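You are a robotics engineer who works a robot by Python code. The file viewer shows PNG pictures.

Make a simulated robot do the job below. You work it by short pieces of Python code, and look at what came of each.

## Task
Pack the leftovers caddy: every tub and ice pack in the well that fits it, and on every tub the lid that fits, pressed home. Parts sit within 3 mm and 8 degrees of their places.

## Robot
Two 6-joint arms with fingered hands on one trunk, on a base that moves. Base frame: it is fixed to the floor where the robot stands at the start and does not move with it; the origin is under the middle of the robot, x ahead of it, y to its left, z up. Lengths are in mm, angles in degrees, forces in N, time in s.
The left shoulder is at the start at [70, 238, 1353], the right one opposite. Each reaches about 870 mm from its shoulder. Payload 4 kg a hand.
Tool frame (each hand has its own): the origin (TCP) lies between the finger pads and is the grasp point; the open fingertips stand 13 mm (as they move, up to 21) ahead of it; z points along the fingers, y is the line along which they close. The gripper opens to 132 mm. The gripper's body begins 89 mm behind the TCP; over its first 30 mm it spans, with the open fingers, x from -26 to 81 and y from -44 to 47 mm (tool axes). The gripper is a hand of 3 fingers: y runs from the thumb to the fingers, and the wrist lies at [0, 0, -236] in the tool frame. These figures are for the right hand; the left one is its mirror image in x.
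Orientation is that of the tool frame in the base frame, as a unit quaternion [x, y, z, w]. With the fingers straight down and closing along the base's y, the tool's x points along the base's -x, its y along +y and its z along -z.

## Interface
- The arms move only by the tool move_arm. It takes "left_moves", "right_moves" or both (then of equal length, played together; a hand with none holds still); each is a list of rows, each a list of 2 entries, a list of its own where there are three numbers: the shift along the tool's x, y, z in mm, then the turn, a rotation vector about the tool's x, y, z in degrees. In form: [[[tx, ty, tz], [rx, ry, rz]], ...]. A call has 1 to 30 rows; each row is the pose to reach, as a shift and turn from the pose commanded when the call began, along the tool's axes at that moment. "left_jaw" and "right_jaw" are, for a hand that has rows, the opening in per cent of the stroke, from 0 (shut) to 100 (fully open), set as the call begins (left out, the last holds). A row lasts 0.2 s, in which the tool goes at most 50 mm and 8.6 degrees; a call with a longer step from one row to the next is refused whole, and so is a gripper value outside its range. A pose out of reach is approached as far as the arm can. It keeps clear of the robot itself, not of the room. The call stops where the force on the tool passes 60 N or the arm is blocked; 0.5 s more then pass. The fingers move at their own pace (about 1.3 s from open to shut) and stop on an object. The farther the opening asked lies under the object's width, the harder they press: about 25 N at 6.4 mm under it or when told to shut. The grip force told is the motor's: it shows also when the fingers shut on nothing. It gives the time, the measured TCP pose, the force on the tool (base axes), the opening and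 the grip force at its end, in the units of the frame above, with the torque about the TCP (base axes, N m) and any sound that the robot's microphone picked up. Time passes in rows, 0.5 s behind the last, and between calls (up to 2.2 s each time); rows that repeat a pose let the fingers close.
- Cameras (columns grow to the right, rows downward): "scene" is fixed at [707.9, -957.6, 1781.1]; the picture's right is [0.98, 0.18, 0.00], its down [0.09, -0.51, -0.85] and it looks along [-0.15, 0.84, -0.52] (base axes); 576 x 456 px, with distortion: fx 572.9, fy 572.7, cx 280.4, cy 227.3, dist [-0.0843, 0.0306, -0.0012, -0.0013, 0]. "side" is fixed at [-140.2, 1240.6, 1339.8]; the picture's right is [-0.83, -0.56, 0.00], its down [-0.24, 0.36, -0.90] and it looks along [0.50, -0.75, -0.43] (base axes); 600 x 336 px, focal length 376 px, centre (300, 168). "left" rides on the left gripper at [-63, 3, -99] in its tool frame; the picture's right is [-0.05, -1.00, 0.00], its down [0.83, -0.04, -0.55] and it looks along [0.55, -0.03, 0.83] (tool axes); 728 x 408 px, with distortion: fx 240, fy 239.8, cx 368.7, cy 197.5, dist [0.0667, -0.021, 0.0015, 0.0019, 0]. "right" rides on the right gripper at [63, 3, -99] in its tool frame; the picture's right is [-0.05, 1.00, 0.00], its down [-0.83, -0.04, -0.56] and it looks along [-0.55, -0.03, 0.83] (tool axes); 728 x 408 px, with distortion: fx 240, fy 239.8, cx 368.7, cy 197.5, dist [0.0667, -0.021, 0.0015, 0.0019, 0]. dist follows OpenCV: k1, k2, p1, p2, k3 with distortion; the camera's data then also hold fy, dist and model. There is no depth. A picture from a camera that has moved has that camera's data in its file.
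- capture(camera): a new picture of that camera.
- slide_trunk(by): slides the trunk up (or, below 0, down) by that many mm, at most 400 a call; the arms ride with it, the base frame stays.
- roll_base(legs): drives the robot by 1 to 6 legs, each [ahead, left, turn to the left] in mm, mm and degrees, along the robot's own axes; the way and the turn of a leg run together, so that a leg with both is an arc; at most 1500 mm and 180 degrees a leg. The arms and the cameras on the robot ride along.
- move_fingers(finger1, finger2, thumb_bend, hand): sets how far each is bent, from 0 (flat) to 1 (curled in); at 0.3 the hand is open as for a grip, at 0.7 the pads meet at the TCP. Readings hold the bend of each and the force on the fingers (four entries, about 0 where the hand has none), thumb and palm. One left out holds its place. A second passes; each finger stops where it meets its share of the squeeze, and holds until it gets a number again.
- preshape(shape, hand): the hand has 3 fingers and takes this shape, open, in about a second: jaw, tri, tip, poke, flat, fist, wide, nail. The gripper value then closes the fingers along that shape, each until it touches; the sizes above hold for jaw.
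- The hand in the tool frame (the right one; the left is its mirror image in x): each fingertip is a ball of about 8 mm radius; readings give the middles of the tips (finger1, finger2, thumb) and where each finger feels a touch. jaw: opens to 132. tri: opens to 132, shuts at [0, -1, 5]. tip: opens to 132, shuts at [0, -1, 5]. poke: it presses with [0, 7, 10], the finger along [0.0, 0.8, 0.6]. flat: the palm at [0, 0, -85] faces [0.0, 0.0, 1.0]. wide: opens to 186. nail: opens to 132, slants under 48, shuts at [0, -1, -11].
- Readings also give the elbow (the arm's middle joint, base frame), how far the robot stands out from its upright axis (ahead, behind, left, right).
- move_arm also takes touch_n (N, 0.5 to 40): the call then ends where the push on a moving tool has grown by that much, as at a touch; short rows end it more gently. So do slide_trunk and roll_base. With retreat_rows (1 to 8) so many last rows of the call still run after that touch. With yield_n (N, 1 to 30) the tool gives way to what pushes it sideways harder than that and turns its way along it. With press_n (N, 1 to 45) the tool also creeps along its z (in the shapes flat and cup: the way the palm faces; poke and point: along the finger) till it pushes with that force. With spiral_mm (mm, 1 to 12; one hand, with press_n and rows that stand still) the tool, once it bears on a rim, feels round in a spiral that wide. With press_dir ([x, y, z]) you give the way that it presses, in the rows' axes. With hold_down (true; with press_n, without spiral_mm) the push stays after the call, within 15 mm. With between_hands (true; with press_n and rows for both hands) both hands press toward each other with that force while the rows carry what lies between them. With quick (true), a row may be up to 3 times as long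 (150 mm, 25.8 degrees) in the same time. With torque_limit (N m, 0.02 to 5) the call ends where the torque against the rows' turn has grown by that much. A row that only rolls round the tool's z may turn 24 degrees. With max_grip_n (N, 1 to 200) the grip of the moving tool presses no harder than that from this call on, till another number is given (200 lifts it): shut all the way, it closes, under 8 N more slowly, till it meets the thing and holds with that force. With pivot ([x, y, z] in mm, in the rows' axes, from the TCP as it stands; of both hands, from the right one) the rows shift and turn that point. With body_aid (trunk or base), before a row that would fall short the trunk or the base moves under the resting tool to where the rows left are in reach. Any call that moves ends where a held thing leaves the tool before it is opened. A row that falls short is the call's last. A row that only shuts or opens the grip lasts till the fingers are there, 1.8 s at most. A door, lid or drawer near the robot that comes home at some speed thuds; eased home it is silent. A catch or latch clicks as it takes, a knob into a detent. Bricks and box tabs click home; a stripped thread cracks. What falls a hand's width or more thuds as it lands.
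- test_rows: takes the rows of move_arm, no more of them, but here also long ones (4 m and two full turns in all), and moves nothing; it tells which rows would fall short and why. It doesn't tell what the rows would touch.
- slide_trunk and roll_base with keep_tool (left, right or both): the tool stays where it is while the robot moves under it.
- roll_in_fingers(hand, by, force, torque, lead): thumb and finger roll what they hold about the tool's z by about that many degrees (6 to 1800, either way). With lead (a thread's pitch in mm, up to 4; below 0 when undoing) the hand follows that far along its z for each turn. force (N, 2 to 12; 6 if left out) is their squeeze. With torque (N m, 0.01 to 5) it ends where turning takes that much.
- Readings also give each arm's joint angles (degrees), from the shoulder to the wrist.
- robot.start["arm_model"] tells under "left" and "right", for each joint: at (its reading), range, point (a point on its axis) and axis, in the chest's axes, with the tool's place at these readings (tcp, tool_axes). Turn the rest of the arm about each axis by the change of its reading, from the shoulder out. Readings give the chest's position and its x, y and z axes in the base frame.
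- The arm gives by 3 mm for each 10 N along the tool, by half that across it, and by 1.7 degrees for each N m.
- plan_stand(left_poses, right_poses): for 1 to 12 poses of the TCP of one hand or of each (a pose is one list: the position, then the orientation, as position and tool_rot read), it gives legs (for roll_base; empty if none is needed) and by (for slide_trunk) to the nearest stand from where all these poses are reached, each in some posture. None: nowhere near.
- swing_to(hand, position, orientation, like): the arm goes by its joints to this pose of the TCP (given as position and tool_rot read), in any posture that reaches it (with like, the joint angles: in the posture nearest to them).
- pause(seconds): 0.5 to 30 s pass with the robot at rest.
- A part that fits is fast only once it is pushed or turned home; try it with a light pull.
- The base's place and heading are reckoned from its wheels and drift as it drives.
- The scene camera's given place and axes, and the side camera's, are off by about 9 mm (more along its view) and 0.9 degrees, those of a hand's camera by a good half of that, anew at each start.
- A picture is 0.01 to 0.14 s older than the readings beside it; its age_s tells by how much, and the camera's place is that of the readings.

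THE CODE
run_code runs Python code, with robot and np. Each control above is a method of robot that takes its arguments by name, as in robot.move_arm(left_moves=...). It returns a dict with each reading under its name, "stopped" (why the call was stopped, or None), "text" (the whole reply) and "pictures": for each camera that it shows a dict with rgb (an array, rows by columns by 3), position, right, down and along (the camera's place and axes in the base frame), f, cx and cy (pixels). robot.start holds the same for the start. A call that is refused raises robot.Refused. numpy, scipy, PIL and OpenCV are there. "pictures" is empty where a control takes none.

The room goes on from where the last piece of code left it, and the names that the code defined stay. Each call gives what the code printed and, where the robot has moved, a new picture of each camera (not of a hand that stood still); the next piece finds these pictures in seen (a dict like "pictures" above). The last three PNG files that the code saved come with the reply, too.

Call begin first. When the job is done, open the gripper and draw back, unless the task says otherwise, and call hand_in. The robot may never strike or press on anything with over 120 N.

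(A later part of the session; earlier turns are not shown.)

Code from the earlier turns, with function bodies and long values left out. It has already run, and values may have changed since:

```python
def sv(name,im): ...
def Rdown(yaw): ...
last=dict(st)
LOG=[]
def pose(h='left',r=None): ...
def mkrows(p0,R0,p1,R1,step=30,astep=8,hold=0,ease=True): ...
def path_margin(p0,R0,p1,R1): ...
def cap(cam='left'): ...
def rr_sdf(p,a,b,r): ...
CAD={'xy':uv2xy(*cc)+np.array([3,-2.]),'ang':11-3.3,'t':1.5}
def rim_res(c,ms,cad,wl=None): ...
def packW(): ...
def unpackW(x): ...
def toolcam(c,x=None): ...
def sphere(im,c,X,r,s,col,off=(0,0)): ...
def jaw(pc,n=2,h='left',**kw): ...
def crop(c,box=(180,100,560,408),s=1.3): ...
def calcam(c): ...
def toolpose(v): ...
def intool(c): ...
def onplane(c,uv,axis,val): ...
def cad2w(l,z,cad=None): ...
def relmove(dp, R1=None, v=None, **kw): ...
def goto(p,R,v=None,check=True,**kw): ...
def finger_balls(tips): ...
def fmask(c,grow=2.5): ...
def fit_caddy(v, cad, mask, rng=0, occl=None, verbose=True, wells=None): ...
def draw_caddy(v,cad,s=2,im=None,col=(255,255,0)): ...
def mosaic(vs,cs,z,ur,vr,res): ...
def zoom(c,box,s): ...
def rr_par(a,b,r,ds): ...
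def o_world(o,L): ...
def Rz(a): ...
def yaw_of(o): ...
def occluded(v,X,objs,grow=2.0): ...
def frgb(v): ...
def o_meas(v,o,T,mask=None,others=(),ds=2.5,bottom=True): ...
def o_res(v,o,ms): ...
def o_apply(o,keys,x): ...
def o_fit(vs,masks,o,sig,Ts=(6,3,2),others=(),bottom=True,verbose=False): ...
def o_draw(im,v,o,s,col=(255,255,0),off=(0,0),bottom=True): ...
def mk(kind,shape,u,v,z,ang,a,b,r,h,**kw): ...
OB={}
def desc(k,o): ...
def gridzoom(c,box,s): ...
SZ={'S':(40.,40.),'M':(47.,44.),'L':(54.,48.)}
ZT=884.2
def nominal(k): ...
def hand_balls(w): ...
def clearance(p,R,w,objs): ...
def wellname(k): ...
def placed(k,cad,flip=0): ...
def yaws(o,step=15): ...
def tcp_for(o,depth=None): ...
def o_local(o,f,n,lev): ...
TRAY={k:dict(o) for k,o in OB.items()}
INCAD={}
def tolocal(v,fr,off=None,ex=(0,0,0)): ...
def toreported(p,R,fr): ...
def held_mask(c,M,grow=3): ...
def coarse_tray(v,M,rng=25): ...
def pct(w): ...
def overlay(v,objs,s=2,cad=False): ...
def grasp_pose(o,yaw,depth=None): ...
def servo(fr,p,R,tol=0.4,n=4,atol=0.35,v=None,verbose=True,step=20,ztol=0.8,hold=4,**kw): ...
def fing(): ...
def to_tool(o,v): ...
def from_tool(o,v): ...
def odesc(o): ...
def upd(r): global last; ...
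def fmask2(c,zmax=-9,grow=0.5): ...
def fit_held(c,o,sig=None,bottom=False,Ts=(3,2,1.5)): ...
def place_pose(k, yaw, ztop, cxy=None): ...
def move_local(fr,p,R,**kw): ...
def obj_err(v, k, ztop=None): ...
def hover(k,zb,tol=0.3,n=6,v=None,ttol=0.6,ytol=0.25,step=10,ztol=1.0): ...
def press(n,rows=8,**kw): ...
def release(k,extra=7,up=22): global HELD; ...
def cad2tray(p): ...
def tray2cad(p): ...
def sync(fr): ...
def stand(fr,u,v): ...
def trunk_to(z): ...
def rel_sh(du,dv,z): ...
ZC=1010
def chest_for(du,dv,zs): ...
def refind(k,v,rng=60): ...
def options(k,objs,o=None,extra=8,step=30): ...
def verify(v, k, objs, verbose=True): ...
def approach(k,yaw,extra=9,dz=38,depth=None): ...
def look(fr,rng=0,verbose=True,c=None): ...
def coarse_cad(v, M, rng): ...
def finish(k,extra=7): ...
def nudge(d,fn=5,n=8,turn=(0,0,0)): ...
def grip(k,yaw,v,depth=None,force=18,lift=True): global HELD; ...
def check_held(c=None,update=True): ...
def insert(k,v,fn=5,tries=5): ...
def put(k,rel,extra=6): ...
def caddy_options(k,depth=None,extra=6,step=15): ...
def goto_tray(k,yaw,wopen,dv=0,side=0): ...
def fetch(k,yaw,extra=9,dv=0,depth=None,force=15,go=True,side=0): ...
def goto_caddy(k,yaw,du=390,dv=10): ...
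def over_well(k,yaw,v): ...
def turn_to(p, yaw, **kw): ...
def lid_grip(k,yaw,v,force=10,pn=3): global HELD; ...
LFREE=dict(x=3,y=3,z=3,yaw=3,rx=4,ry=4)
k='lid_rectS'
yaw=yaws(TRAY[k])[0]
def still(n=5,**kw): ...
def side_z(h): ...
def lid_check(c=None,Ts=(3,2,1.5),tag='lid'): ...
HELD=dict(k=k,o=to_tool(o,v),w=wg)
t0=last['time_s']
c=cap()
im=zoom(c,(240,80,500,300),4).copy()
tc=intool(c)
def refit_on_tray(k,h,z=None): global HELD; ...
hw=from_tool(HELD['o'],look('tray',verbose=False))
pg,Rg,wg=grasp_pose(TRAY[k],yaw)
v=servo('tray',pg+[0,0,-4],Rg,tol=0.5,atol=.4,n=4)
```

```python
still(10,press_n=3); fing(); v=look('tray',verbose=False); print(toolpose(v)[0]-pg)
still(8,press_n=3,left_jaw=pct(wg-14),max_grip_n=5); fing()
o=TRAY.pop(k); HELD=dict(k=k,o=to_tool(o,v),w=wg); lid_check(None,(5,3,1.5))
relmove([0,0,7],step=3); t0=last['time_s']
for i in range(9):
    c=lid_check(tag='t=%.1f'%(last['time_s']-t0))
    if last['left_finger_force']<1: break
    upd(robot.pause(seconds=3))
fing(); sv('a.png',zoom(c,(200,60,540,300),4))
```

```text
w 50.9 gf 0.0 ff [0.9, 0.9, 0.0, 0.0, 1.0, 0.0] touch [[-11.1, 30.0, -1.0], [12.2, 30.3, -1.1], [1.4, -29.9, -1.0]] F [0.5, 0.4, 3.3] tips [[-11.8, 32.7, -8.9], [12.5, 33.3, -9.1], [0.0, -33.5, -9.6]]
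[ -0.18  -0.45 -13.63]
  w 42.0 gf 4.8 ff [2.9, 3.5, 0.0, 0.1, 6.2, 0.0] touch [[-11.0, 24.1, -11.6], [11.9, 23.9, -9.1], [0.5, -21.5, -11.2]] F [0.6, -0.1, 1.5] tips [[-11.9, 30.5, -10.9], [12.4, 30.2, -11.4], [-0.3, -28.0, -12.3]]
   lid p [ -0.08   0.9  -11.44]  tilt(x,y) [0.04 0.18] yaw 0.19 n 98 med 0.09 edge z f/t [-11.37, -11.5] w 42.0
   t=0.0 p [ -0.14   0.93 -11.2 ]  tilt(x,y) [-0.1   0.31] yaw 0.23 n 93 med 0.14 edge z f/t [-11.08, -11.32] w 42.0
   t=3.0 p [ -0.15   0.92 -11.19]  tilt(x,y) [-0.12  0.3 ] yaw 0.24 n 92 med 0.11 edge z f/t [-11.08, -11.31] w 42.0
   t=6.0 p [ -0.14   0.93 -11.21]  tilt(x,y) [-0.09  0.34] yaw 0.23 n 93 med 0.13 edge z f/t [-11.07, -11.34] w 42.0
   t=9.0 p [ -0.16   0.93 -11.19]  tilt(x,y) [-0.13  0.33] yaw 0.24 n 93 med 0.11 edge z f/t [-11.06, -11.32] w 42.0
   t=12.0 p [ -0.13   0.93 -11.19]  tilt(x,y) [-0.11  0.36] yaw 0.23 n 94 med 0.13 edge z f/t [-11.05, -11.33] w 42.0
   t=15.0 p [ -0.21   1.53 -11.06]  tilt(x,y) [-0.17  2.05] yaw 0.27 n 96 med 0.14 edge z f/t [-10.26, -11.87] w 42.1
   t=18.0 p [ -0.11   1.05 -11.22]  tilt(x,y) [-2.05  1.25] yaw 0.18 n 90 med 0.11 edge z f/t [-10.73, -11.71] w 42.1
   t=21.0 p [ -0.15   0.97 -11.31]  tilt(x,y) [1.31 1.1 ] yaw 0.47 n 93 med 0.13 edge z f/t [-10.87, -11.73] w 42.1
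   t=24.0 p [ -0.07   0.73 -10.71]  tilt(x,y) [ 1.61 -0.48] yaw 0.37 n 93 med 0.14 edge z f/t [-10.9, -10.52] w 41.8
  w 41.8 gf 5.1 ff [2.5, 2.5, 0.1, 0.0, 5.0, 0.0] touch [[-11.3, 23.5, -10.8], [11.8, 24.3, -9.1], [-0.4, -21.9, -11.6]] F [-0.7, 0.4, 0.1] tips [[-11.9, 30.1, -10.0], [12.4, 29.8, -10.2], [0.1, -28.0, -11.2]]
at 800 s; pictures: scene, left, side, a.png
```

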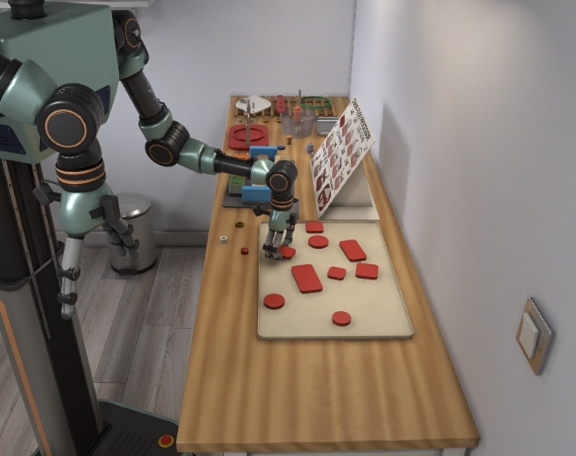

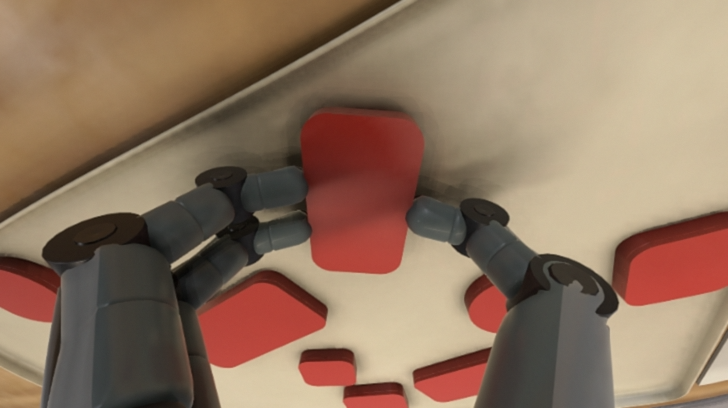

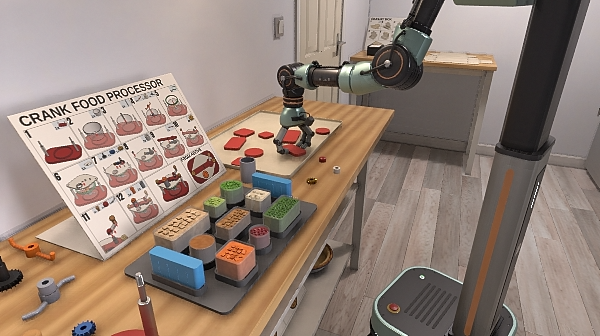

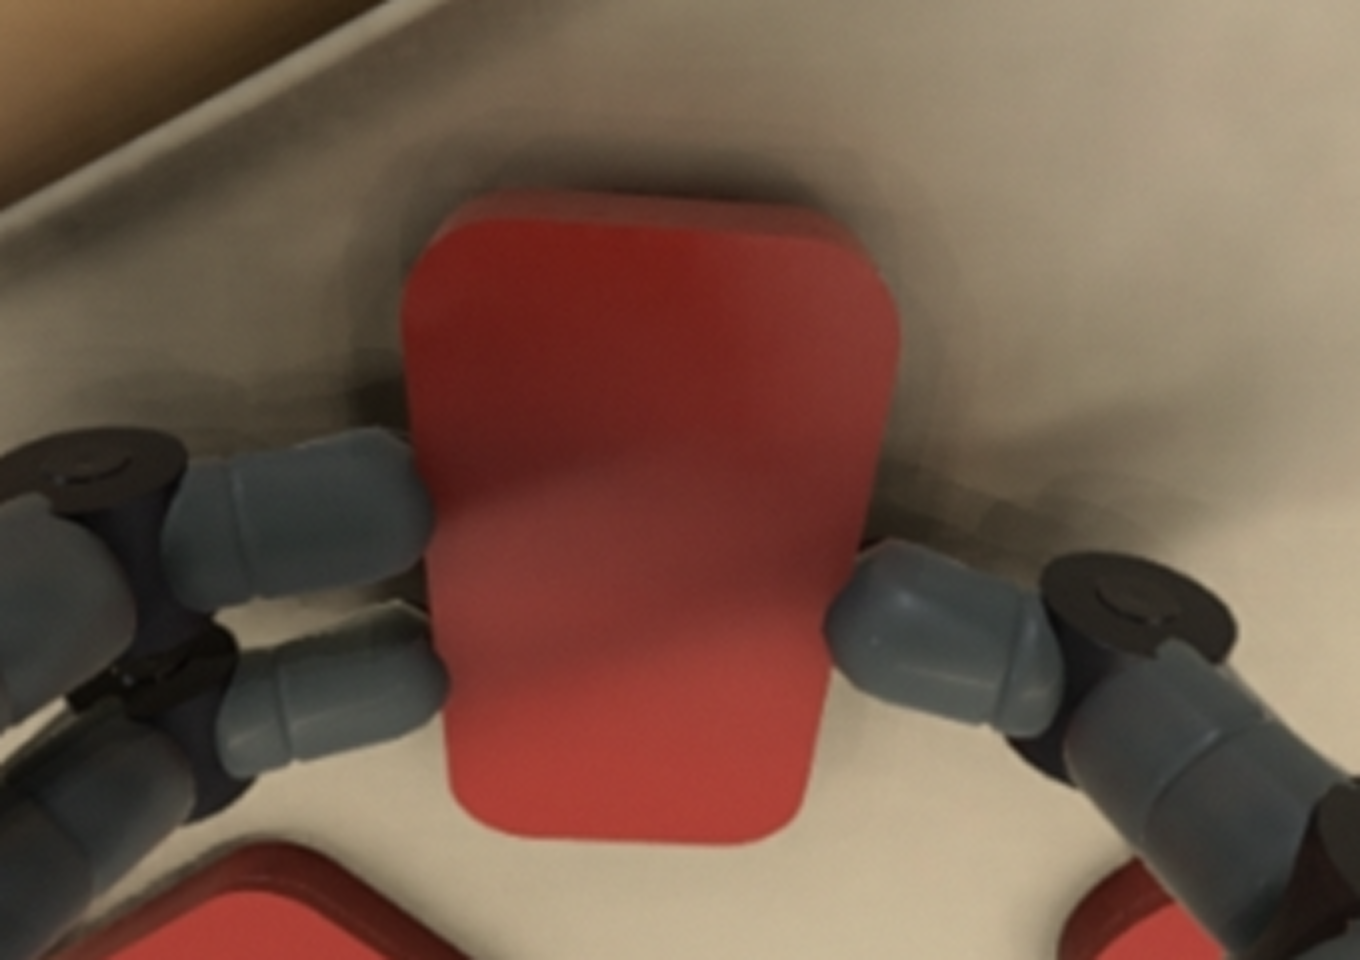

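```python
still(8,press_n=2); hw=from_tool(HELD['o'],look('tray',verbose=False))
jaw(pct(52),3); relmove([0,0,45],step=10,hold=1)
v=refit_on_tray(k,hw)
LIDZ=2.0
def lid_on(k,top_above=2.0):
    t=INCAD['tub_'+k.split('_')[1]]; o=dict(OB[k],**nominal(k)); nm=k[-1]
    o['p']=np.r_[t['p'][:2],888.4+SZ[nm][1]+top_above]; o['R']=t['R'].copy(); return o
def deep_pose(o,yaw,lz=LIDZ):
    R=Rdown(yaw); p=o['p']+[0,0,lz]; w=2*o['b']
    if o['shape']=='rnd':
        d=o['b']-(np.sqrt((o['b']+8)**2-144)-8); p=p-R[:,1]*d/2; w-=d
    return p,R,w
LIDS=[kk for kk in OB if kk.startswith('lid')]
def lid_options(k,done,extra=4,step=15,lz=LIDZ):
    o=lid_on(k); oth={kk:oo for kk,oo in INCAD.items() if wellname(kk)!=wellname(k)}; oth.update({kk:lid_on(kk) for kk in done if kk!=k})
    out=[]
    for y in yaws(o,step):
        p,R,w=deep_pose(o,y,lz); out.append((round(y-CAD['ang']),)+clearance(p,R,w+extra,oth))
    return sorted(out,key=lambda a:-a[1])[:4]
for kk in LIDS: print(kk,'\n   bare  ',lid_options(kk,[]),'\n   lidded',lid_options(kk,LIDS))
```

```text
lid_rectS  uv [534.16 244.75] z 892.1 ang -27.8 size 80.9 x 45.0 r 11.0 h 8.4 z0 883.7 fd 0.0 n 105 med 0.07
lid_sqM 
   bare   [(0, 1.3, 'ice_mid'), (-270, -0.5, 'tub_rndL'), (-90, -0.8, 'tub_rndL'), (-180, -1.1, 'ice_mid')] 
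   lidded [(0, 1.3, 'ice_mid'), (-180, -1.1, 'ice_mid'), (-270, -3.1, 'lid_rndL'), (-90, -3.4, 'lid_rndL')]
lid_rndL 
   bare   [(-135, 14.3, 'tub_sqS'), (-60, 9.0, 'tub_sqM'), (-120, 6.9, 'tub_sqM'), (-45, 6.8, 'ice_mid')] 
   lidded [(-135, 11.4, 'lid_sqS'), (-60, 6.2, 'lid_sqM'), (-210, 4.7, 'lid_sqS'), (-45, 4.4, 'lid_sqS')]
lid_rectM 
   bare   [(-270, 6.2, 'tub_sqM'), (-90, 4.0, 'tub_sqM')] 
   lidded [(-270, 3.3, 'lid_sqM'), (-90, 0.8, 'lid_sqM')]
lid_sqL 
   bare   [(-180, 13.9, 'tub_rndS'), (0, 8.0, 'ice_far'), (-90, 2.5, 'tub_rndM'), (-270, -0.4, 'tub_rndM')] 
   lidded [(-180, 11.3, 'lid_rndS'), (0, 8.0, 'ice_far'), (-90, -0.3, 'lid_rndM'), (-270, -3.2, 'lid_rndM')]
lid_sqS 
   bare   [(-90, 10.9, 'tub_rectS'), (-270, 9.2, 'tub_rectS'), (-180, -5.6, 'tub_rndL'), (0, -5.7, 'tub_rndL')] 
   lidded [(-90, 8.1, 'lid_rectS'), (-270, 6.4, 'lid_rectS'), (-180, -7.7, 'lid_rndL'), (0, -8.3, 'lid_rndL')]
lid_rectL 
   bare   [(-90, 10.9, 'tub_rndM'), (-270, 4.9, 'tub_rndM')] 
   lidded [(-90, 8.3, 'lid_rndM'), (-270, 2.1, 'lid_rndM')]
lid_rectS 
   bare   [(-270, 7.1, 'tub_rndS'), (-90, 0.2, 'tub_rectL')] 
   lidded [(-270, 4.5, 'lid_rndS'), (-90, -2.9, 'lid_rectL')]
lid_rndM 
   bare   [(-210, 8.6, 'ice_far'), (-150, 6.8, 'tub_rectL'), (-195, 4.5, 'ice_far'), (-165, 4.3, 'ice_far')] 
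   lidded [(-210, 6.1, 'lid_sqL'), (-195, 4.5, 'ice_far'), (-165, 4.3, 'ice_far'), (-150, 3.8, 'lid_rectL')]
lid_rndS 
   bare   [(60, 11.9, 'tub_rectS'), (-240, 10.5, 'tub_rectM'), (-90, 9.0, 'tub_rectS'), (-255, 8.7, 'tub_rectS')] 
   lidded [(60, 9.1, 'lid_rectS'), (-240, 7.9, 'lid_rectM'), (-90, 6.2, 'lid_rectS'), (-255, 5.9, 'lid_rectS')]
at 805 s; pictures: scene, left, side
```

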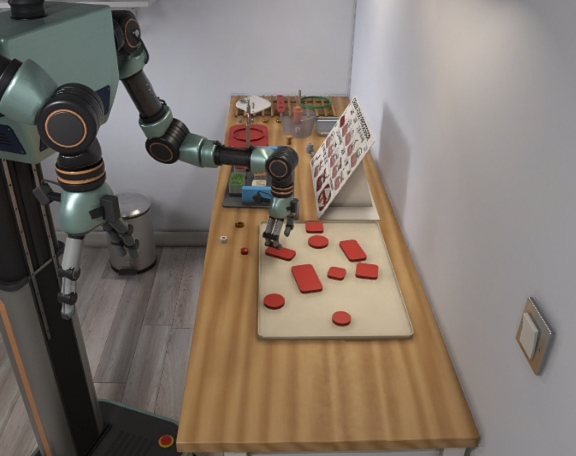

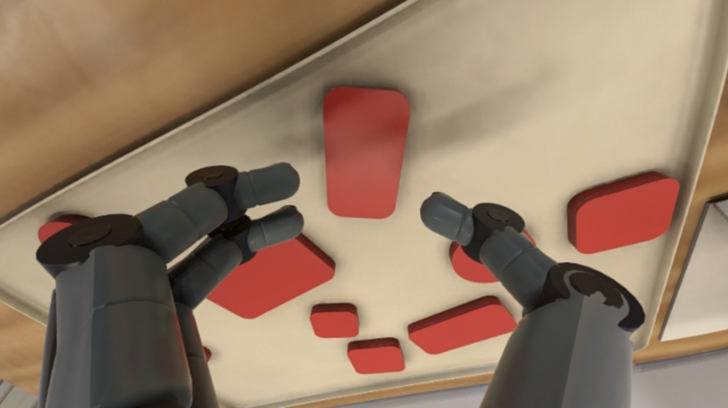

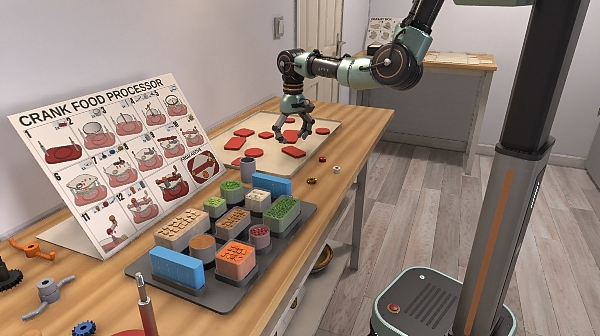

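```python
def nail_z(w): return float(np.interp(w,[48,50.8,58,68],[-11,-9.1,-3.6,4.5]))
def nail_clear(o,yaw,w,objs):
    R=Rdown(yaw); zt=nail_z(w); sl=np.radians(np.interp(zt,[-11,4.5],[65,28])); best=(99,None)
    B=np.array([(x,sg*(w/2+8.5+s*np.sin(sl)),zt-s*np.cos(sl),8.5+s*0.05) for x,sg in((-12,1),(12,1),(0,-1)) for s in np.linspace(0,22,8)])
    p=np.r_[o['p'][:2],o['p'][2]-o['h']+zt+8.6]; X=B[:,:3]@R.T+p
    for kk,oo in objs.items():
        A=(X-oo['p'])@oo['R']; d2=rr_sdf(A[:,:2],oo['a'],oo['b'],min(oo['r'],oo['a'],oo['b'])); dz=A[:,2]
        d=np.hypot(np.maximum(d2,0),np.maximum(dz,0))+np.minimum(np.maximum(d2,dz),0)-B[:,3]
        if d.min()<best[0]: best=(round(float(d.min()),1),kk)
    return best
def nail_options(k): 
    o=TRAY[k]; return [(round(y,1),)+nail_clear(o,y,2*o['b']+4,{kk:oo for kk,oo in TRAY.items() if kk!=k}) for y in yaws(o,30)]
def nail_pick(k,yaw,force=5):
    global HELD
    o=TRAY[k]; pg,Rg,wg=grasp_pose(o,yaw); w=wg+5
    if last['left_shape']!='nail': upd(robot.preshape(shape='nail',hand='left'))
    jaw(pct(w)-1,5); zb=o['p'][2]-o['h']
    v=servo('tray',np.r_[pg[:2],zb+nail_z(w)+8.6+16],Rg,tol=0.8,atol=.5,n=2,ztol=2,hold=2)
    o,ok=verify(v,k,TRAY)
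    if not ok:
        sv('a.png',overlay(v,TRAY.values())); raise Exception('part not where expected')
    TRAY[k]=o; pg,Rg,wg=grasp_pose(o,yaw)
    v=servo('tray',np.r_[pg[:2],zb+nail_z(w)+8.6+3],Rg,tol=0.6,atol=.7,n=2,ztol=1.5,step=5,touch_n=4)
    o,ok=verify(v,k,TRAY)
    if not ok:
        sv('a.png',overlay(v,TRAY.values())); raise Exception('part not where expected')
    still(6,press_n=3); fing()
    still(3,left_jaw=pct(last['left_grip_width']-4)-0.5,max_grip_n=force); still(4,press_n=3); fing()
    v=look('tray',verbose=False)
    still(6,press_n=3,left_jaw=pct(wg-12),max_grip_n=force); fing()
    TRAY.pop(k); HELD=dict(k=k,o=to_tool(o,v),w=wg); c=lid_check(None,(5,3,1.5))
    return look('tray',c=c,verbose=False)
def restack(k,sup,v,dyaw=0,shift=(0,0)):
    # carry the pinched lid 5 mm over the other lids and set it on the support
    global HELD
    p0,R0=toolpose(v); o=from_tool(HELD['o'],v); s=TRAY[sup]
    R1=Rz(dyaw)@R0; p1=np.r_[s['p'][:2]+np.array(shift),o['p'][2]]-R1@HELD['o']['p']; up=s['p'][2]-ZT+5.5
    mg,q=path_margin(toreported(p0,R0,'tray')[0],toreported(p0,R0,'tray')[1],*toreported(p1,R1,'tray')); assert mg>0,(mg,q)
    rows=[[(R0.T@[0,0,z]).tolist(),[0,0,0]] for z in (up*.4,up*.8,up)]
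    for t,rv in mkrows(p0,R0,p1,R1,32,8): rows.append([(np.array(t)+R0.T@[0,0,up]).tolist(),rv])
    r=upd(robot.move_arm(left_moves=rows)); c=lid_check(None,(5,3,1.5))
    if last['left_finger_force']<1.5 or r['stopped']: raise Exception('lid lost')
    v=look('tray',c=c,verbose=False); o=from_tool(HELD['o'],v); e=s['p'][:2]+np.array(shift)-o['p'][:2]; print('  over support err',e,'gap %.1f'%(o['p'][2]-o['h']-s['p'][2]))
    p0,R0=toolpose(v); r=upd(robot.move_arm(left_moves=[[(R0.T@np.r_[e,0]).tolist(),[0,0,0]]]*6,press_n=1.5))
    c=lid_check(); v=look('tray',c=c,verbose=False); hw=from_tool(HELD['o'],v); print('  set down at z %.1f'%hw['p'][2])
    jaw(pct(HELD['w']+6),3); relmove([0,0,32],step=10); HELD=None
    TRAY[k]=dict(hw,R=Rz(yaw_of(hw)),p=np.r_[hw['p'][:2],s['p'][2]+hw['h']])
    upd(robot.preshape(shape='jaw',hand='left')); jaw(pct(2*hw['b']+7),4)
    return refit_on_tray(k,TRAY[k],TRAY[k]['p'][2])
k='lid_rndL'; print(nail_options(k))
yaw=-199+0
print(nail_clear(TRAY[k],-214,62,{kk:oo for kk,oo in TRAY.items() if kk!=k}))
yaw=-214
move_local('tray',np.r_[TRAY[k]['p'][:2],945],Rdown(yaw),hold=1)
v=nail_pick(k,yaw); v=restack(k,'lid_rectS',v,dyaw=17)
sv('a.png',overlay(v,TRAY.values()))
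```

```text
[(np.float64(-259.0), 8.4, 'lid_rectM'), (np.float64(-229.0), 27.2, 'lid_rectS'), (np.float64(-199.0), 10.0, 'lid_sqM'), (np.float64(-169.0), 2.0, 'lid_sqM'), (np.float64(-139.0), 7.0, 'lid_sqM'), (np.float64(-109.0), 6.2, 'lid_rectM'), (np.float64(-79.0), 5.9, 'lid_rectM'), (np.float64(-49.0), 16.0, 'lid_rectM'), (np.float64(-19.0), 2.3, 'lid_sqM'), (np.float64(11.0), 1.9, 'lid_sqM'), (np.float64(41.0), 2.0, 'lid_sqM'), (np.float64(71.0), 12.7, 'lid_rectM')]
(20.5, 'lid_sqM')
  servo err [  0.19   0.94 -36.83] [ 0.23 -0.13  0.14] n 582 med 0.08
  servo err [-0.09  0.02 -0.91] [-0.32  0.08  0.14] n 565 med 0.11
  verify lid_rndL shift [-0.02  0.08] turn 0.00 inlier frac 0.85
  servo err [ -0.09   0.05 -13.93] [-0.31  0.08  0.14] n 566 med 0.10
  servo err [-0.45  0.3  -0.67] [0.13 0.15 0.11] n 528 med 0.12
  verify lid_rndL shift [-0.02  0.04] turn 0.00 inlier frac 0.69
  w 60.6 gf 0.2 ff [0.7, 0.0, 0.0, 0.0, 2.8, 0.1] touch [[-12.4, 38.2, 6.4], None, [-1.0, -39.3, 7.5]] F [-0.2, 0.2, 3.4] tips [[-12.0, 39.5, -2.3], [12.0, 38.9, -2.0], [0.6, -39.0, -3.2]]
  w 57.8 gf 4.6 ff [2.3, 1.8, 0.1, 0.0, 3.6, 0.0] touch [[-11.2, 31.9, -0.3], [10.6, 30.9, -0.5], [-0.7, -30.2, -1.8]] F [0.0, -0.3, 2.8] tips [[-12.2, 36.0, -4.6], [11.9, 35.6, -4.2], [-0.2, -35.7, -5.3]]
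  w 56.8 gf 5.0 ff [3.5, 2.0, 0.1, 0.0, 3.9, 0.1] touch [[-11.0, 30.2, -0.6], [10.4, 30.1, -1.5], [0.2, -29.1, -4.9]] F [-1.2, 0.3, 2.8] tips [[-12.2, 36.1, -5.0], [11.8, 35.0, -5.6], [-0.2, -35.2, -5.3]]
   lid p [-0.85  0.9  -5.02]  tilt(x,y) [0.62 0.07] yaw -45.11 n 84 med 0.06 edge z f/t [-4.98, -5.05] w 56.8
   lid p [-0.55  0.9  -4.5 ]  tilt(x,y) [-0.09  0.1 ] yaw -45.11 n 63 med 0.11 edge z f/t [-4.45, -4.55] w 56.9
  over support err [-0.71  1.69] gap 2.8
   lid p [-0.31  0.78 -4.89]  tilt(x,y) [-1.9  -0.98] yaw -45.12 n 59 med 0.22 edge z f/t [-5.4, -4.4] w 56.8
  set down at z 901.7
lid_rndL   uv [534.29 244.64] z 900.7 ang 17.0 size 58.7 x 58.7 r 29.3 h 8.6 z0 892.1 fd 0.0 n 54 med 0.32
at 826 s; pictures: scene, left, side, a.png
```

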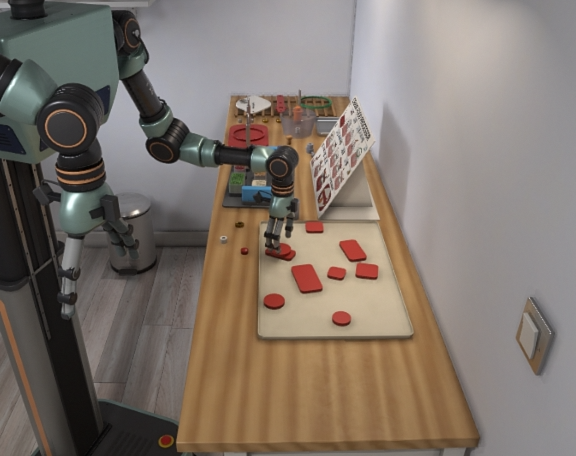

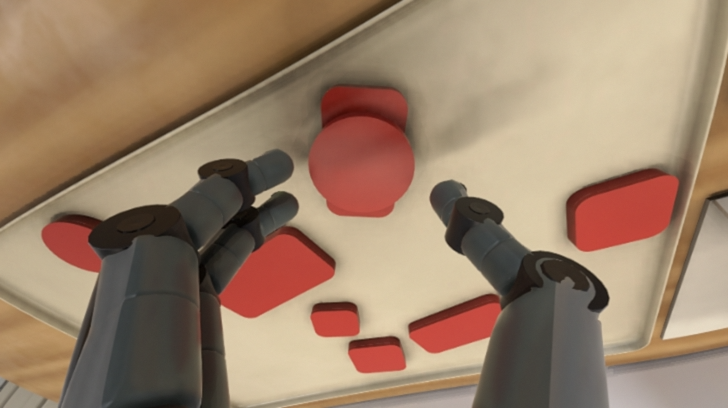

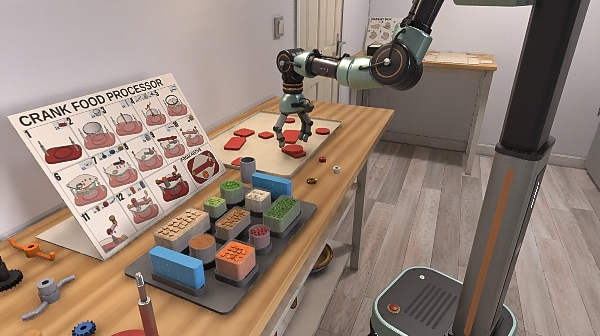

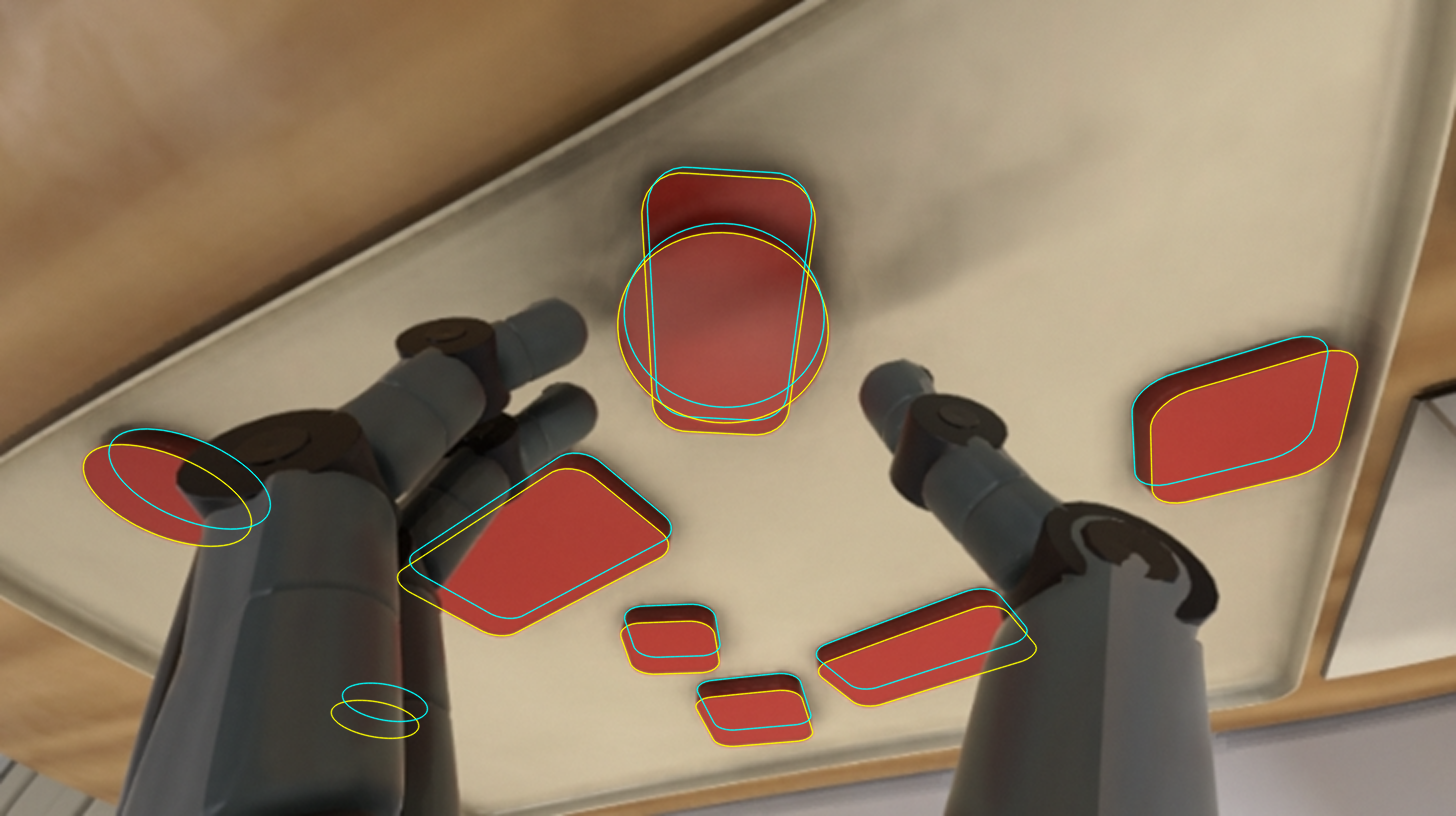

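```python
def deep_grip(k,yaw,v=None,lz=1.0,force=8):
    global HELD
    o=TRAY[k]; pg,Rg,wg=deep_pose(o,yaw,lz)
    v=servo('tray',pg+[0,0,18],Rg,tol=0.8,atol=.5,n=2,ztol=2,hold=3,v=v)
    o2,ok=verify(v,k,TRAY)
    if np.linalg.norm(o2['p']-o['p'])>2.0 or o2['n']<35:
        sv('a.png',overlay(v,TRAY.values())); raise Exception('part not where expected')
    v=servo('tray',pg,Rg,tol=0.6,atol=.8,n=3,ztol=0.7,step=4,v=v,touch_n=3)
    jaw(pct(wg-12),6,max_grip_n=force); fing()
    TRAY.pop(k); HELD=dict(k=k,o=to_tool(o,v),w=wg); lid_check(None,(4,2,1.5))
    relmove([0,0,7],step=3); lid_check()
yaw=-197
deep_grip(k,yaw,v); t0=last['time_s']
for i in range(7):
    upd(robot.pause(seconds=3)); c=lid_check(tag='t=%.1f'%(last['time_s']-t0))
fing()
```

```text
servo err [-0.68 -0.19 -7.82] [ 0.11 -0.12  0.12] n 609 med 0.10
  servo err [0.39 0.05 0.7 ] [ 0.    0.1  -0.18] n 603 med 0.11
  verify lid_rndL shift [0.03 0.03] turn 0.00 inlier frac 0.57
  servo err [  0.39   0.05 -17.3 ] [ 0.    0.1  -0.18] n 603 med 0.11
  servo err [-0.06 -0.1  -0.62] [-0.    0.12 -0.2 ] n 589 med 0.12
  w 52.3 gf 8.5 ff [3.7, 3.7, 0.0, 0.0, 7.4, 0.0] touch [[-9.7, 31.1, 5.4], [9.7, 30.1, 4.6], [-0.2, -27.6, 4.0]] F [-0.2, 0.1, 0.7] tips [[-12.0, 35.6, 4.6], [11.7, 35.9, 5.1], [-0.1, -33.8, 4.3]]
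   lid p [0.07 2.6  0.41]  tilt(x,y) [-1.9  -0.12] yaw -44.82 n 63 med 0.22 edge z f/t [0.35, 0.47] w 52.3
   lid p [-0.28  2.53  0.16]  tilt(x,y) [0.1  0.12] yaw -44.81 n 65 med 0.09 edge z f/t [0.22, 0.1] w 52.3
   t=3.0 p [-0.28  2.52  0.16]  tilt(x,y) [0.12 0.1 ] yaw -44.81 n 64 med 0.07 edge z f/t [0.21, 0.11] w 52.3
   t=6.0 p [-0.3   2.53  0.13]  tilt(x,y) [0.13 0.1 ] yaw -44.81 n 64 med 0.08 edge z f/t [0.18, 0.07] w 52.3
   t=9.0 p [-0.29  2.52  0.14]  tilt(x,y) [0.15 0.08] yaw -44.81 n 64 med 0.08 edge z f/t [0.19, 0.1] w 52.3
   t=12.0 p [-0.27  2.51  0.16]  tilt(x,y) [0.14 0.05] yaw -44.81 n 63 med 0.08 edge z f/t [0.19, 0.14] w 52.3
   t=15.0 p [-0.25  2.53  0.18]  tilt(x,y) [0.15 0.08] yaw -44.81 n 63 med 0.08 edge z f/t [0.22, 0.14] w 52.3
   t=18.0 p [-0.27  2.51  0.15]  tilt(x,y) [ 0.18 -0.01] yaw -44.81 n 63 med 0.09 edge z f/t [0.14, 0.15] w 52.3
   t=21.0 p [-0.31  2.55  0.1 ]  tilt(x,y) [0.24 0.17] yaw -44.81 n 64 med 0.10 edge z f/t [0.19, 0.02] w 52.3
  w 52.3 gf 8.3 ff [3.8, 3.8, 0.0, 0.1, 7.4, 0.0] touch [[-10.9, 30.2, 5.0], [9.2, 29.9, 4.6], [0.2, -27.1, 3.8]] F [-0.5, 0.1, 0.3] tips [[-12.0, 35.6, 4.6], [11.7, 35.9, 5.1], [-0.1, -33.8, 4.3]]
at 853 s; pictures: scene, left, side
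```

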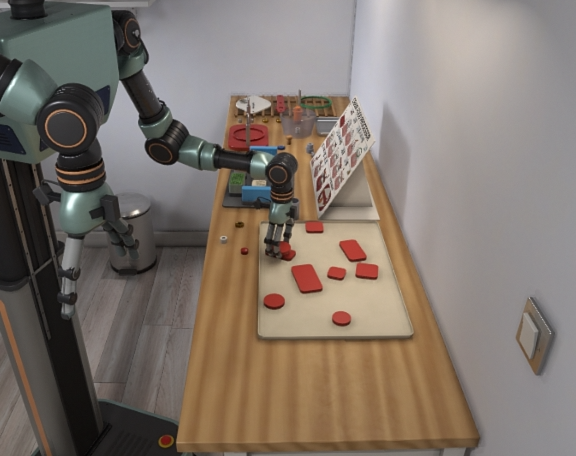

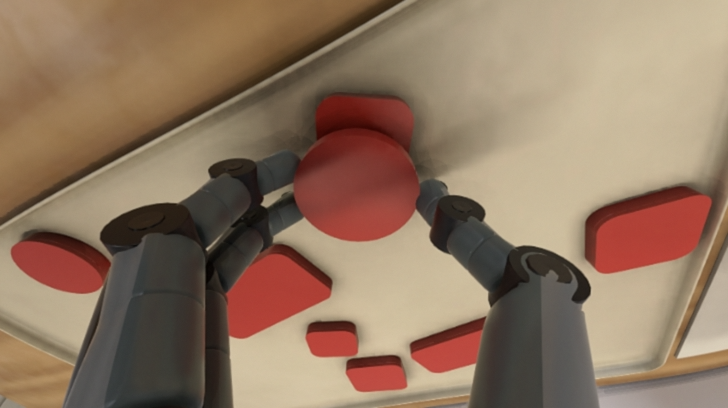

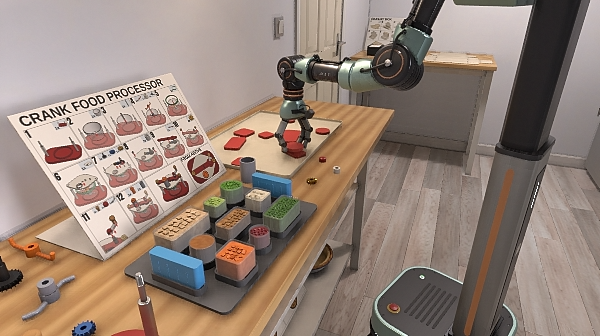

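```python
_check_held=check_held
def check_held(c=None,update=True):
    if HELD['o']['kind']=='lid':
        c=lid_check(c)
        if HELD['o']['n']<30 or last['left_finger_force']<2: raise Exception('lid in hand doubtful')
        return
    return _check_held(c)
def rim_z(k): return 888.4+SZ[k[-1]][1]
def lid_over(k,rel):
    t=INCAD['tub_'+k.split('_')[1]]; HELD['xy']=t['p'][:2].copy(); HELD['ang']=yaw_of(t); yaw=CAD['ang']+rel
    relmove([0,0,ZC-pose()[0][2]],step=25)
    v=goto_caddy(k,yaw); h=HELD['o']
    ph,Rh=place_pose(k,yaw,rim_z(k)+2,t['p'][:2]); print('  clearance',clearance(ph,Rh,HELD['w']+4,{kk:oo for kk,oo in INCAD.items() if wellname(kk)!=wellname(k)}))
    goto(np.r_[ph[:2],975],Rh,v,check=False,hold=3)
    v=look('cad'); check_held(v['c'])
    o2,ok=verify(v,'tub_'+k.split('_')[1],INCAD)
    v=hover(k,953,tol=1.0,n=2,ztol=3,v=v)
    v=hover(k,rim_z(k)+2.5,v=v,step=6,tol=0.35,n=8,ttol=0.5); check_held(v['c']); print(obj_err(v,k)[:3])
    return v
v=lid_over(k,-135); sv('a.png',overlay(v,list(INCAD.values())+[from_tool(HELD['o'],v)]))
```

```text
lid p [-0.11  1.94 -0.25]  tilt(x,y) [ 1.97 -0.26] yaw -44.82 n 86 med 0.08 edge z f/t [-0.38, -0.12] w 52.4
look cad [-113.39   52.21    9.7     0.25    0.07   -0.01] n 577 med 0.08
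  clearance (13.2, 'tub_sqS')
look cad [-114.26   50.51    9.62    0.16    0.05   -0.  ] n 491 med 0.11
   lid p [-0.33  1.88 -0.44]  tilt(x,y) [-0.51 -0.73] yaw -44.79 n 82 med 0.10 edge z f/t [-0.82, -0.07] w 52.9
  verify tub_rndL shift [0.2  0.09] turn 0.00 inlier frac 0.31
  hover err [-0.72  0.91] zb 967.15 [-1.76  1.69  0.  ] n 491 med 0.11
  hover err [-0.59  0.4 ] zb 953.20 [-0.26  0.44  0.  ] n 486 med 0.12
  hover err [-0.59  0.4 ] zb 953.20 [-0.26  0.44  0.  ] n 486 med 0.12
  hover err [-0.23  0.42] zb 938.80 [-0.25  0.46  0.  ] n 449 med 0.12
  hover err [-0.25  0.31] zb 938.84 [-0.26  0.46  0.  ] n 448 med 0.12
  hover err [-0.23  0.36] zb 938.80 [-0.26  0.46  0.  ] n 449 med 0.12
  hover err [-0.01 -0.22] zb 938.95 [-0.28  0.51  0.  ] n 447 med 0.11
  hover err [0.13 0.3 ] zb 939.01 [-0.19 -0.08  0.  ] n 448 med 0.12
   lid p [-0.48  1.85 -0.67]  tilt(x,y) [-0.22 -0.48] yaw -44.79 n 82 med 0.06 edge z f/t [-0.92, -0.42] w 52.9
(array([0.29, 0.42]), np.float64(939.232290189409), array([-0.11, -0.46,  0.  ]))
at 869 s; pictures: scene, right, left, side, a.png
```

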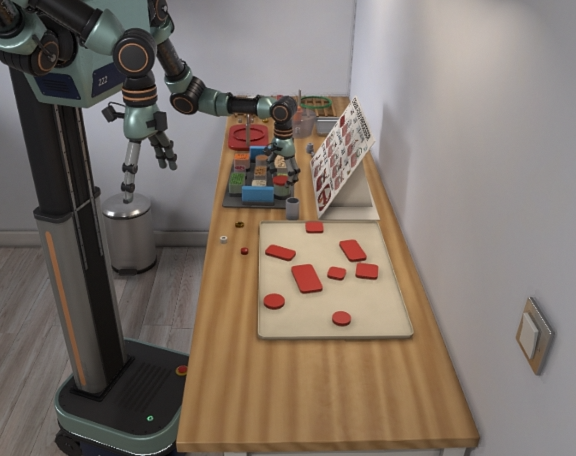

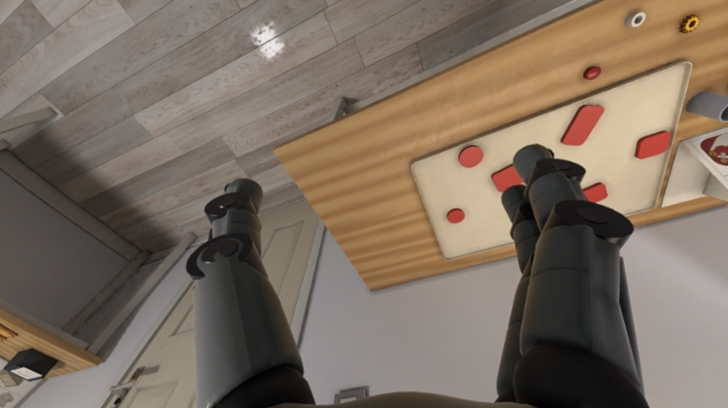

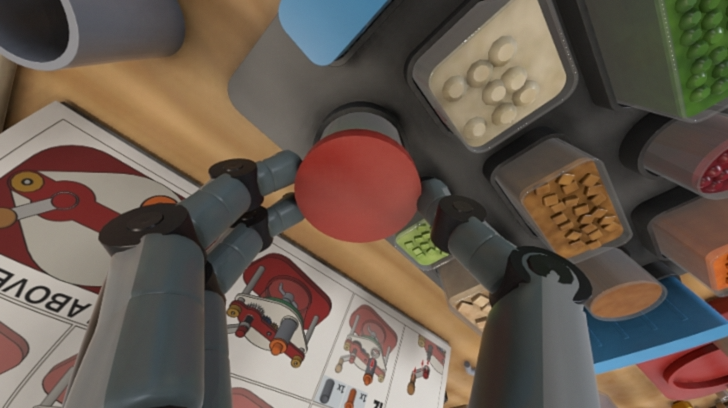

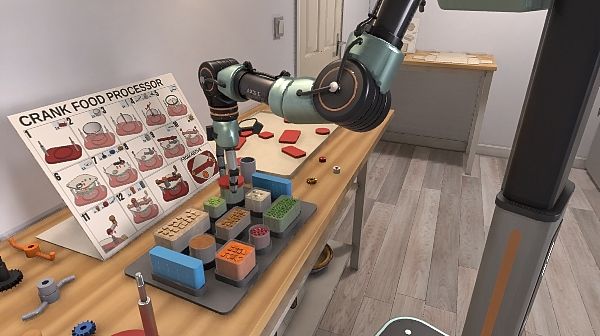

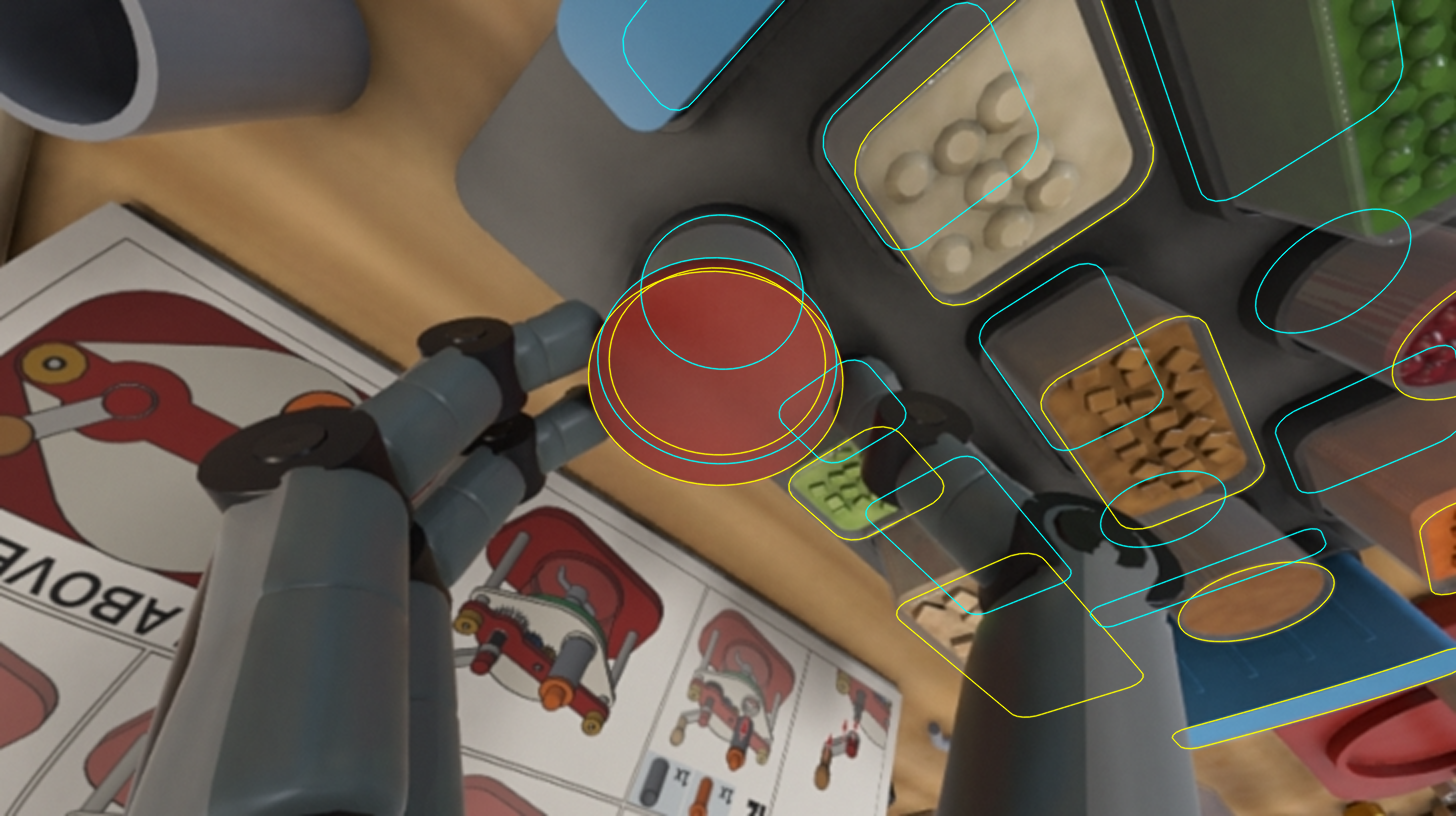

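```python
def lid_state(k,tag=''):
    v=look('cad',verbose=False); h=fit_held(v['c'],HELD['o'],LFREE,bottom=True,Ts=(4,2,1.5)); HELD['o']=h
    e,z,a,bot=obj_err(v,k); o=from_tool(h,v)
    print('  ',tag,'err',e,'top-rim %.2f'%(o['p'][2]-rim_z(k)),'tilt/turn',a,'edge z',side_z(h),'F',last.get('left_mean force'),last['left_wrist_force'],'T',last['left_ft_torque'],'gf',last['left_finger_force'],'n',h['n'])
    return v,e,o['p'][2]-rim_z(k),a
e,z,a,bot=obj_err(v,k); p0,R0=toolpose(v)
r=upd(robot.move_arm(left_moves=[[(R0.T@np.r_[e*.6,0]).tolist(),[0,0,0]]]*8,press_n=3)); v,e,z,a=lid_state(k,'3N')
still(6,press_n=3); v,e,z,a=lid_state(k,'3N')
```

```text
3N err [0.27 0.11] top-rim 3.50 tilt/turn [ 0.17 -0.35  0.  ] edge z [-1.16, -0.45] F [0.1, 0.01, -0.27] [0.6, 0.5, 1.0] T [0.01, 0.02, 0.0] gf 7.9 n 84
   3N err [0.2 0.5] top-rim 3.35 tilt/turn [ 0.22 -0.28  0.  ] edge z [-1.5, -0.76] F [0.04, 0.11, 2.72] [0.7, -0.7, 2.1] T [-0.03, -0.03, -0.03] gf 8.3 n 84
at 872 s; pictures: scene, left, side
```

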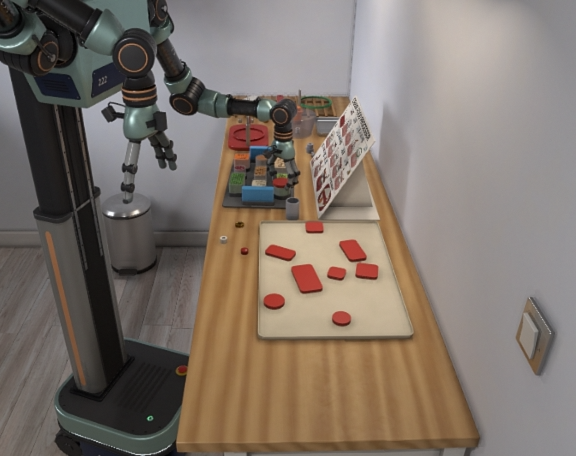

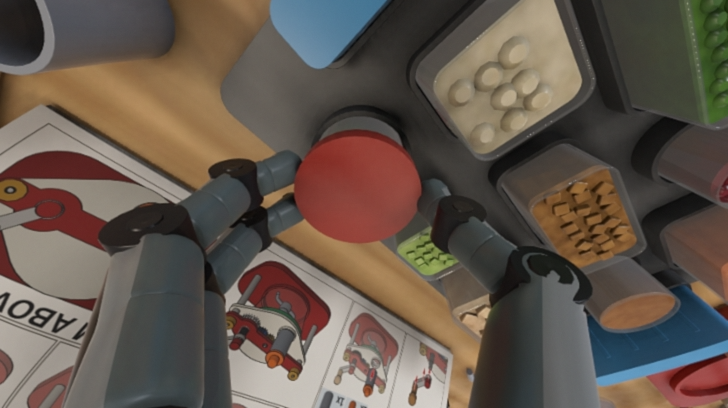

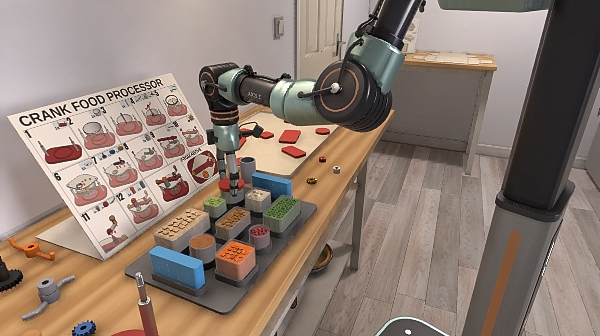

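```python
def lid_measure(k,o,v=None,tag='',Ts=(3,2,1.5)):
    v=v or look('cad',verbose=False); M=fmask2(v['c'],10,1.5)
    o2=o_fit([v],[M],o,dict(x=2,y=2,z=3,yaw=2,rx=3,ry=3),Ts,[oo for kk,oo in INCAD.items() if wellname(kk)!=wellname(k)],bottom=True); o2.pop('ms')
    t=INCAD['tub_'+k.split('_')[1]]
    print('  ',tag,'off tub',o2['p'][:2]-t['p'][:2],'top-rim %.2f'%(o2['p'][2]-rim_z(k)),'tilt',np.degrees(o2['R'][:2,2]),'n',o2['n'],'med %.2f'%o2['med'],'tcp z %.2f'%toolpose(v)[0][2],'F',last.get('left_mean force'),'ff',last['left_finger forces'],'w',last['left_grip_width'])
    return o2,v
lo=from_tool(HELD['o'],v)
jaw(pct(HELD['w']+4),3,max_grip_n=200); relmove([0,0,22],step=6,hold=1); HELD=None
lo,v=lid_measure(k,lo,tag='released'); INCAD[k]=dict(lo,use=False); INCAD['tub_rndL']['use']=False
jaw(pct(18),4)
yw=CAD['ang']-135; Rp=Rdown(yw); pp=lo['p']+[0,0,17.5]-Rp[:,1]*4
v=servo('cad',pp,Rp,tol=1,atol=.7,n=2,ztol=1.5,step=6)
for pn in (4,10,16,24,32):
    r=still(8,press_n=pn); lo,v=lid_measure(k,lo,tag='%dN'%pn)
print(r['text'][-400:])
```

```text
>> heard: snap
   released off tub [-0.22 -0.32] top-rim 3.01 tilt [ 0.2  -0.11] n 79 med 0.06 tcp z 958.63 F [0.22, 0.32, 1.16] ff [0.1, 0.1, 0.1, 0.1, 0.0, 0.0] w 61.4
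  servo err [-2.42  0.38 -2.38] [-0.23 -0.94 -0.22] n 495 med 0.12
  servo err [ 0.17  0.32 -0.52] [ 0.1  -0.01  0.29] n 487 med 0.12
   4N off tub [-0.08 -0.14] top-rim 2.81 tilt [ 0.05 -0.27] n 50 med 0.08 tcp z 954.58 F [0.08, 0.02, 3.5] ff [0.0, 0.9, 0.0, 0.0, 3.8, 0.0] w 18.0
   10N off tub [-0.09 -0.31] top-rim 2.82 tilt [ 0.04 -0.21] n 50 med 0.05 tcp z 954.09 F [-0.63, 0.25, 8.95] ff [2.6, 1.9, 0.0, 0.1, 3.8, 0.0] w 19.0
   16N off tub [-0.01 -0.33] top-rim 2.80 tilt [ 0.07 -0.11] n 50 med 0.05 tcp z 954.09 F [-1.05, 0.99, 15.35] ff [2.3, 4.4, 0.0, 0.1, 11.3, 0.0] w 18.9
   24N off tub [ 0.05 -0.38] top-rim 2.76 tilt [ 0.04 -0.23] n 52 med 0.04 tcp z 954.06 F [-1.76, 1.49, 23.03] ff [6.1, 1.2, 0.1, 0.0, 15.9, 0.0] w 19.5
   32N off tub [ 0.03 -0.43] top-rim 2.96 tilt [ 0.13 -0.01] n 50 med 0.04 tcp z 954.03 F [-1.25, 2.56, 30.9] ff [3.9, 9.2, 0.1, 0.0, 18.3, 0.0] w 19.5
1, 137.3, 0.0, 121.1, -54.0, 53.9, 115.6]
right_elbow: [-16.6, -118.4, 1705.5]
left joints allow a turn about the tool's z of: [140.0, -200.0]
trunk travel left (down, up): [-929.0, 11.0]
robot x, y, heading: [-26.9, 361.2, -18.5]
stands out: [484.0, 256.0, 450.0, 536.0]
chest position: [-26.3, 362.0, 1483.6]
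chest axes: [[0.9488, -0.3159, 0.0012], [0.3159, 0.9488, 0.0025], [-0.002, -0.0019, 1.0]]
at 888 s; pictures: scene, right, left, side
```

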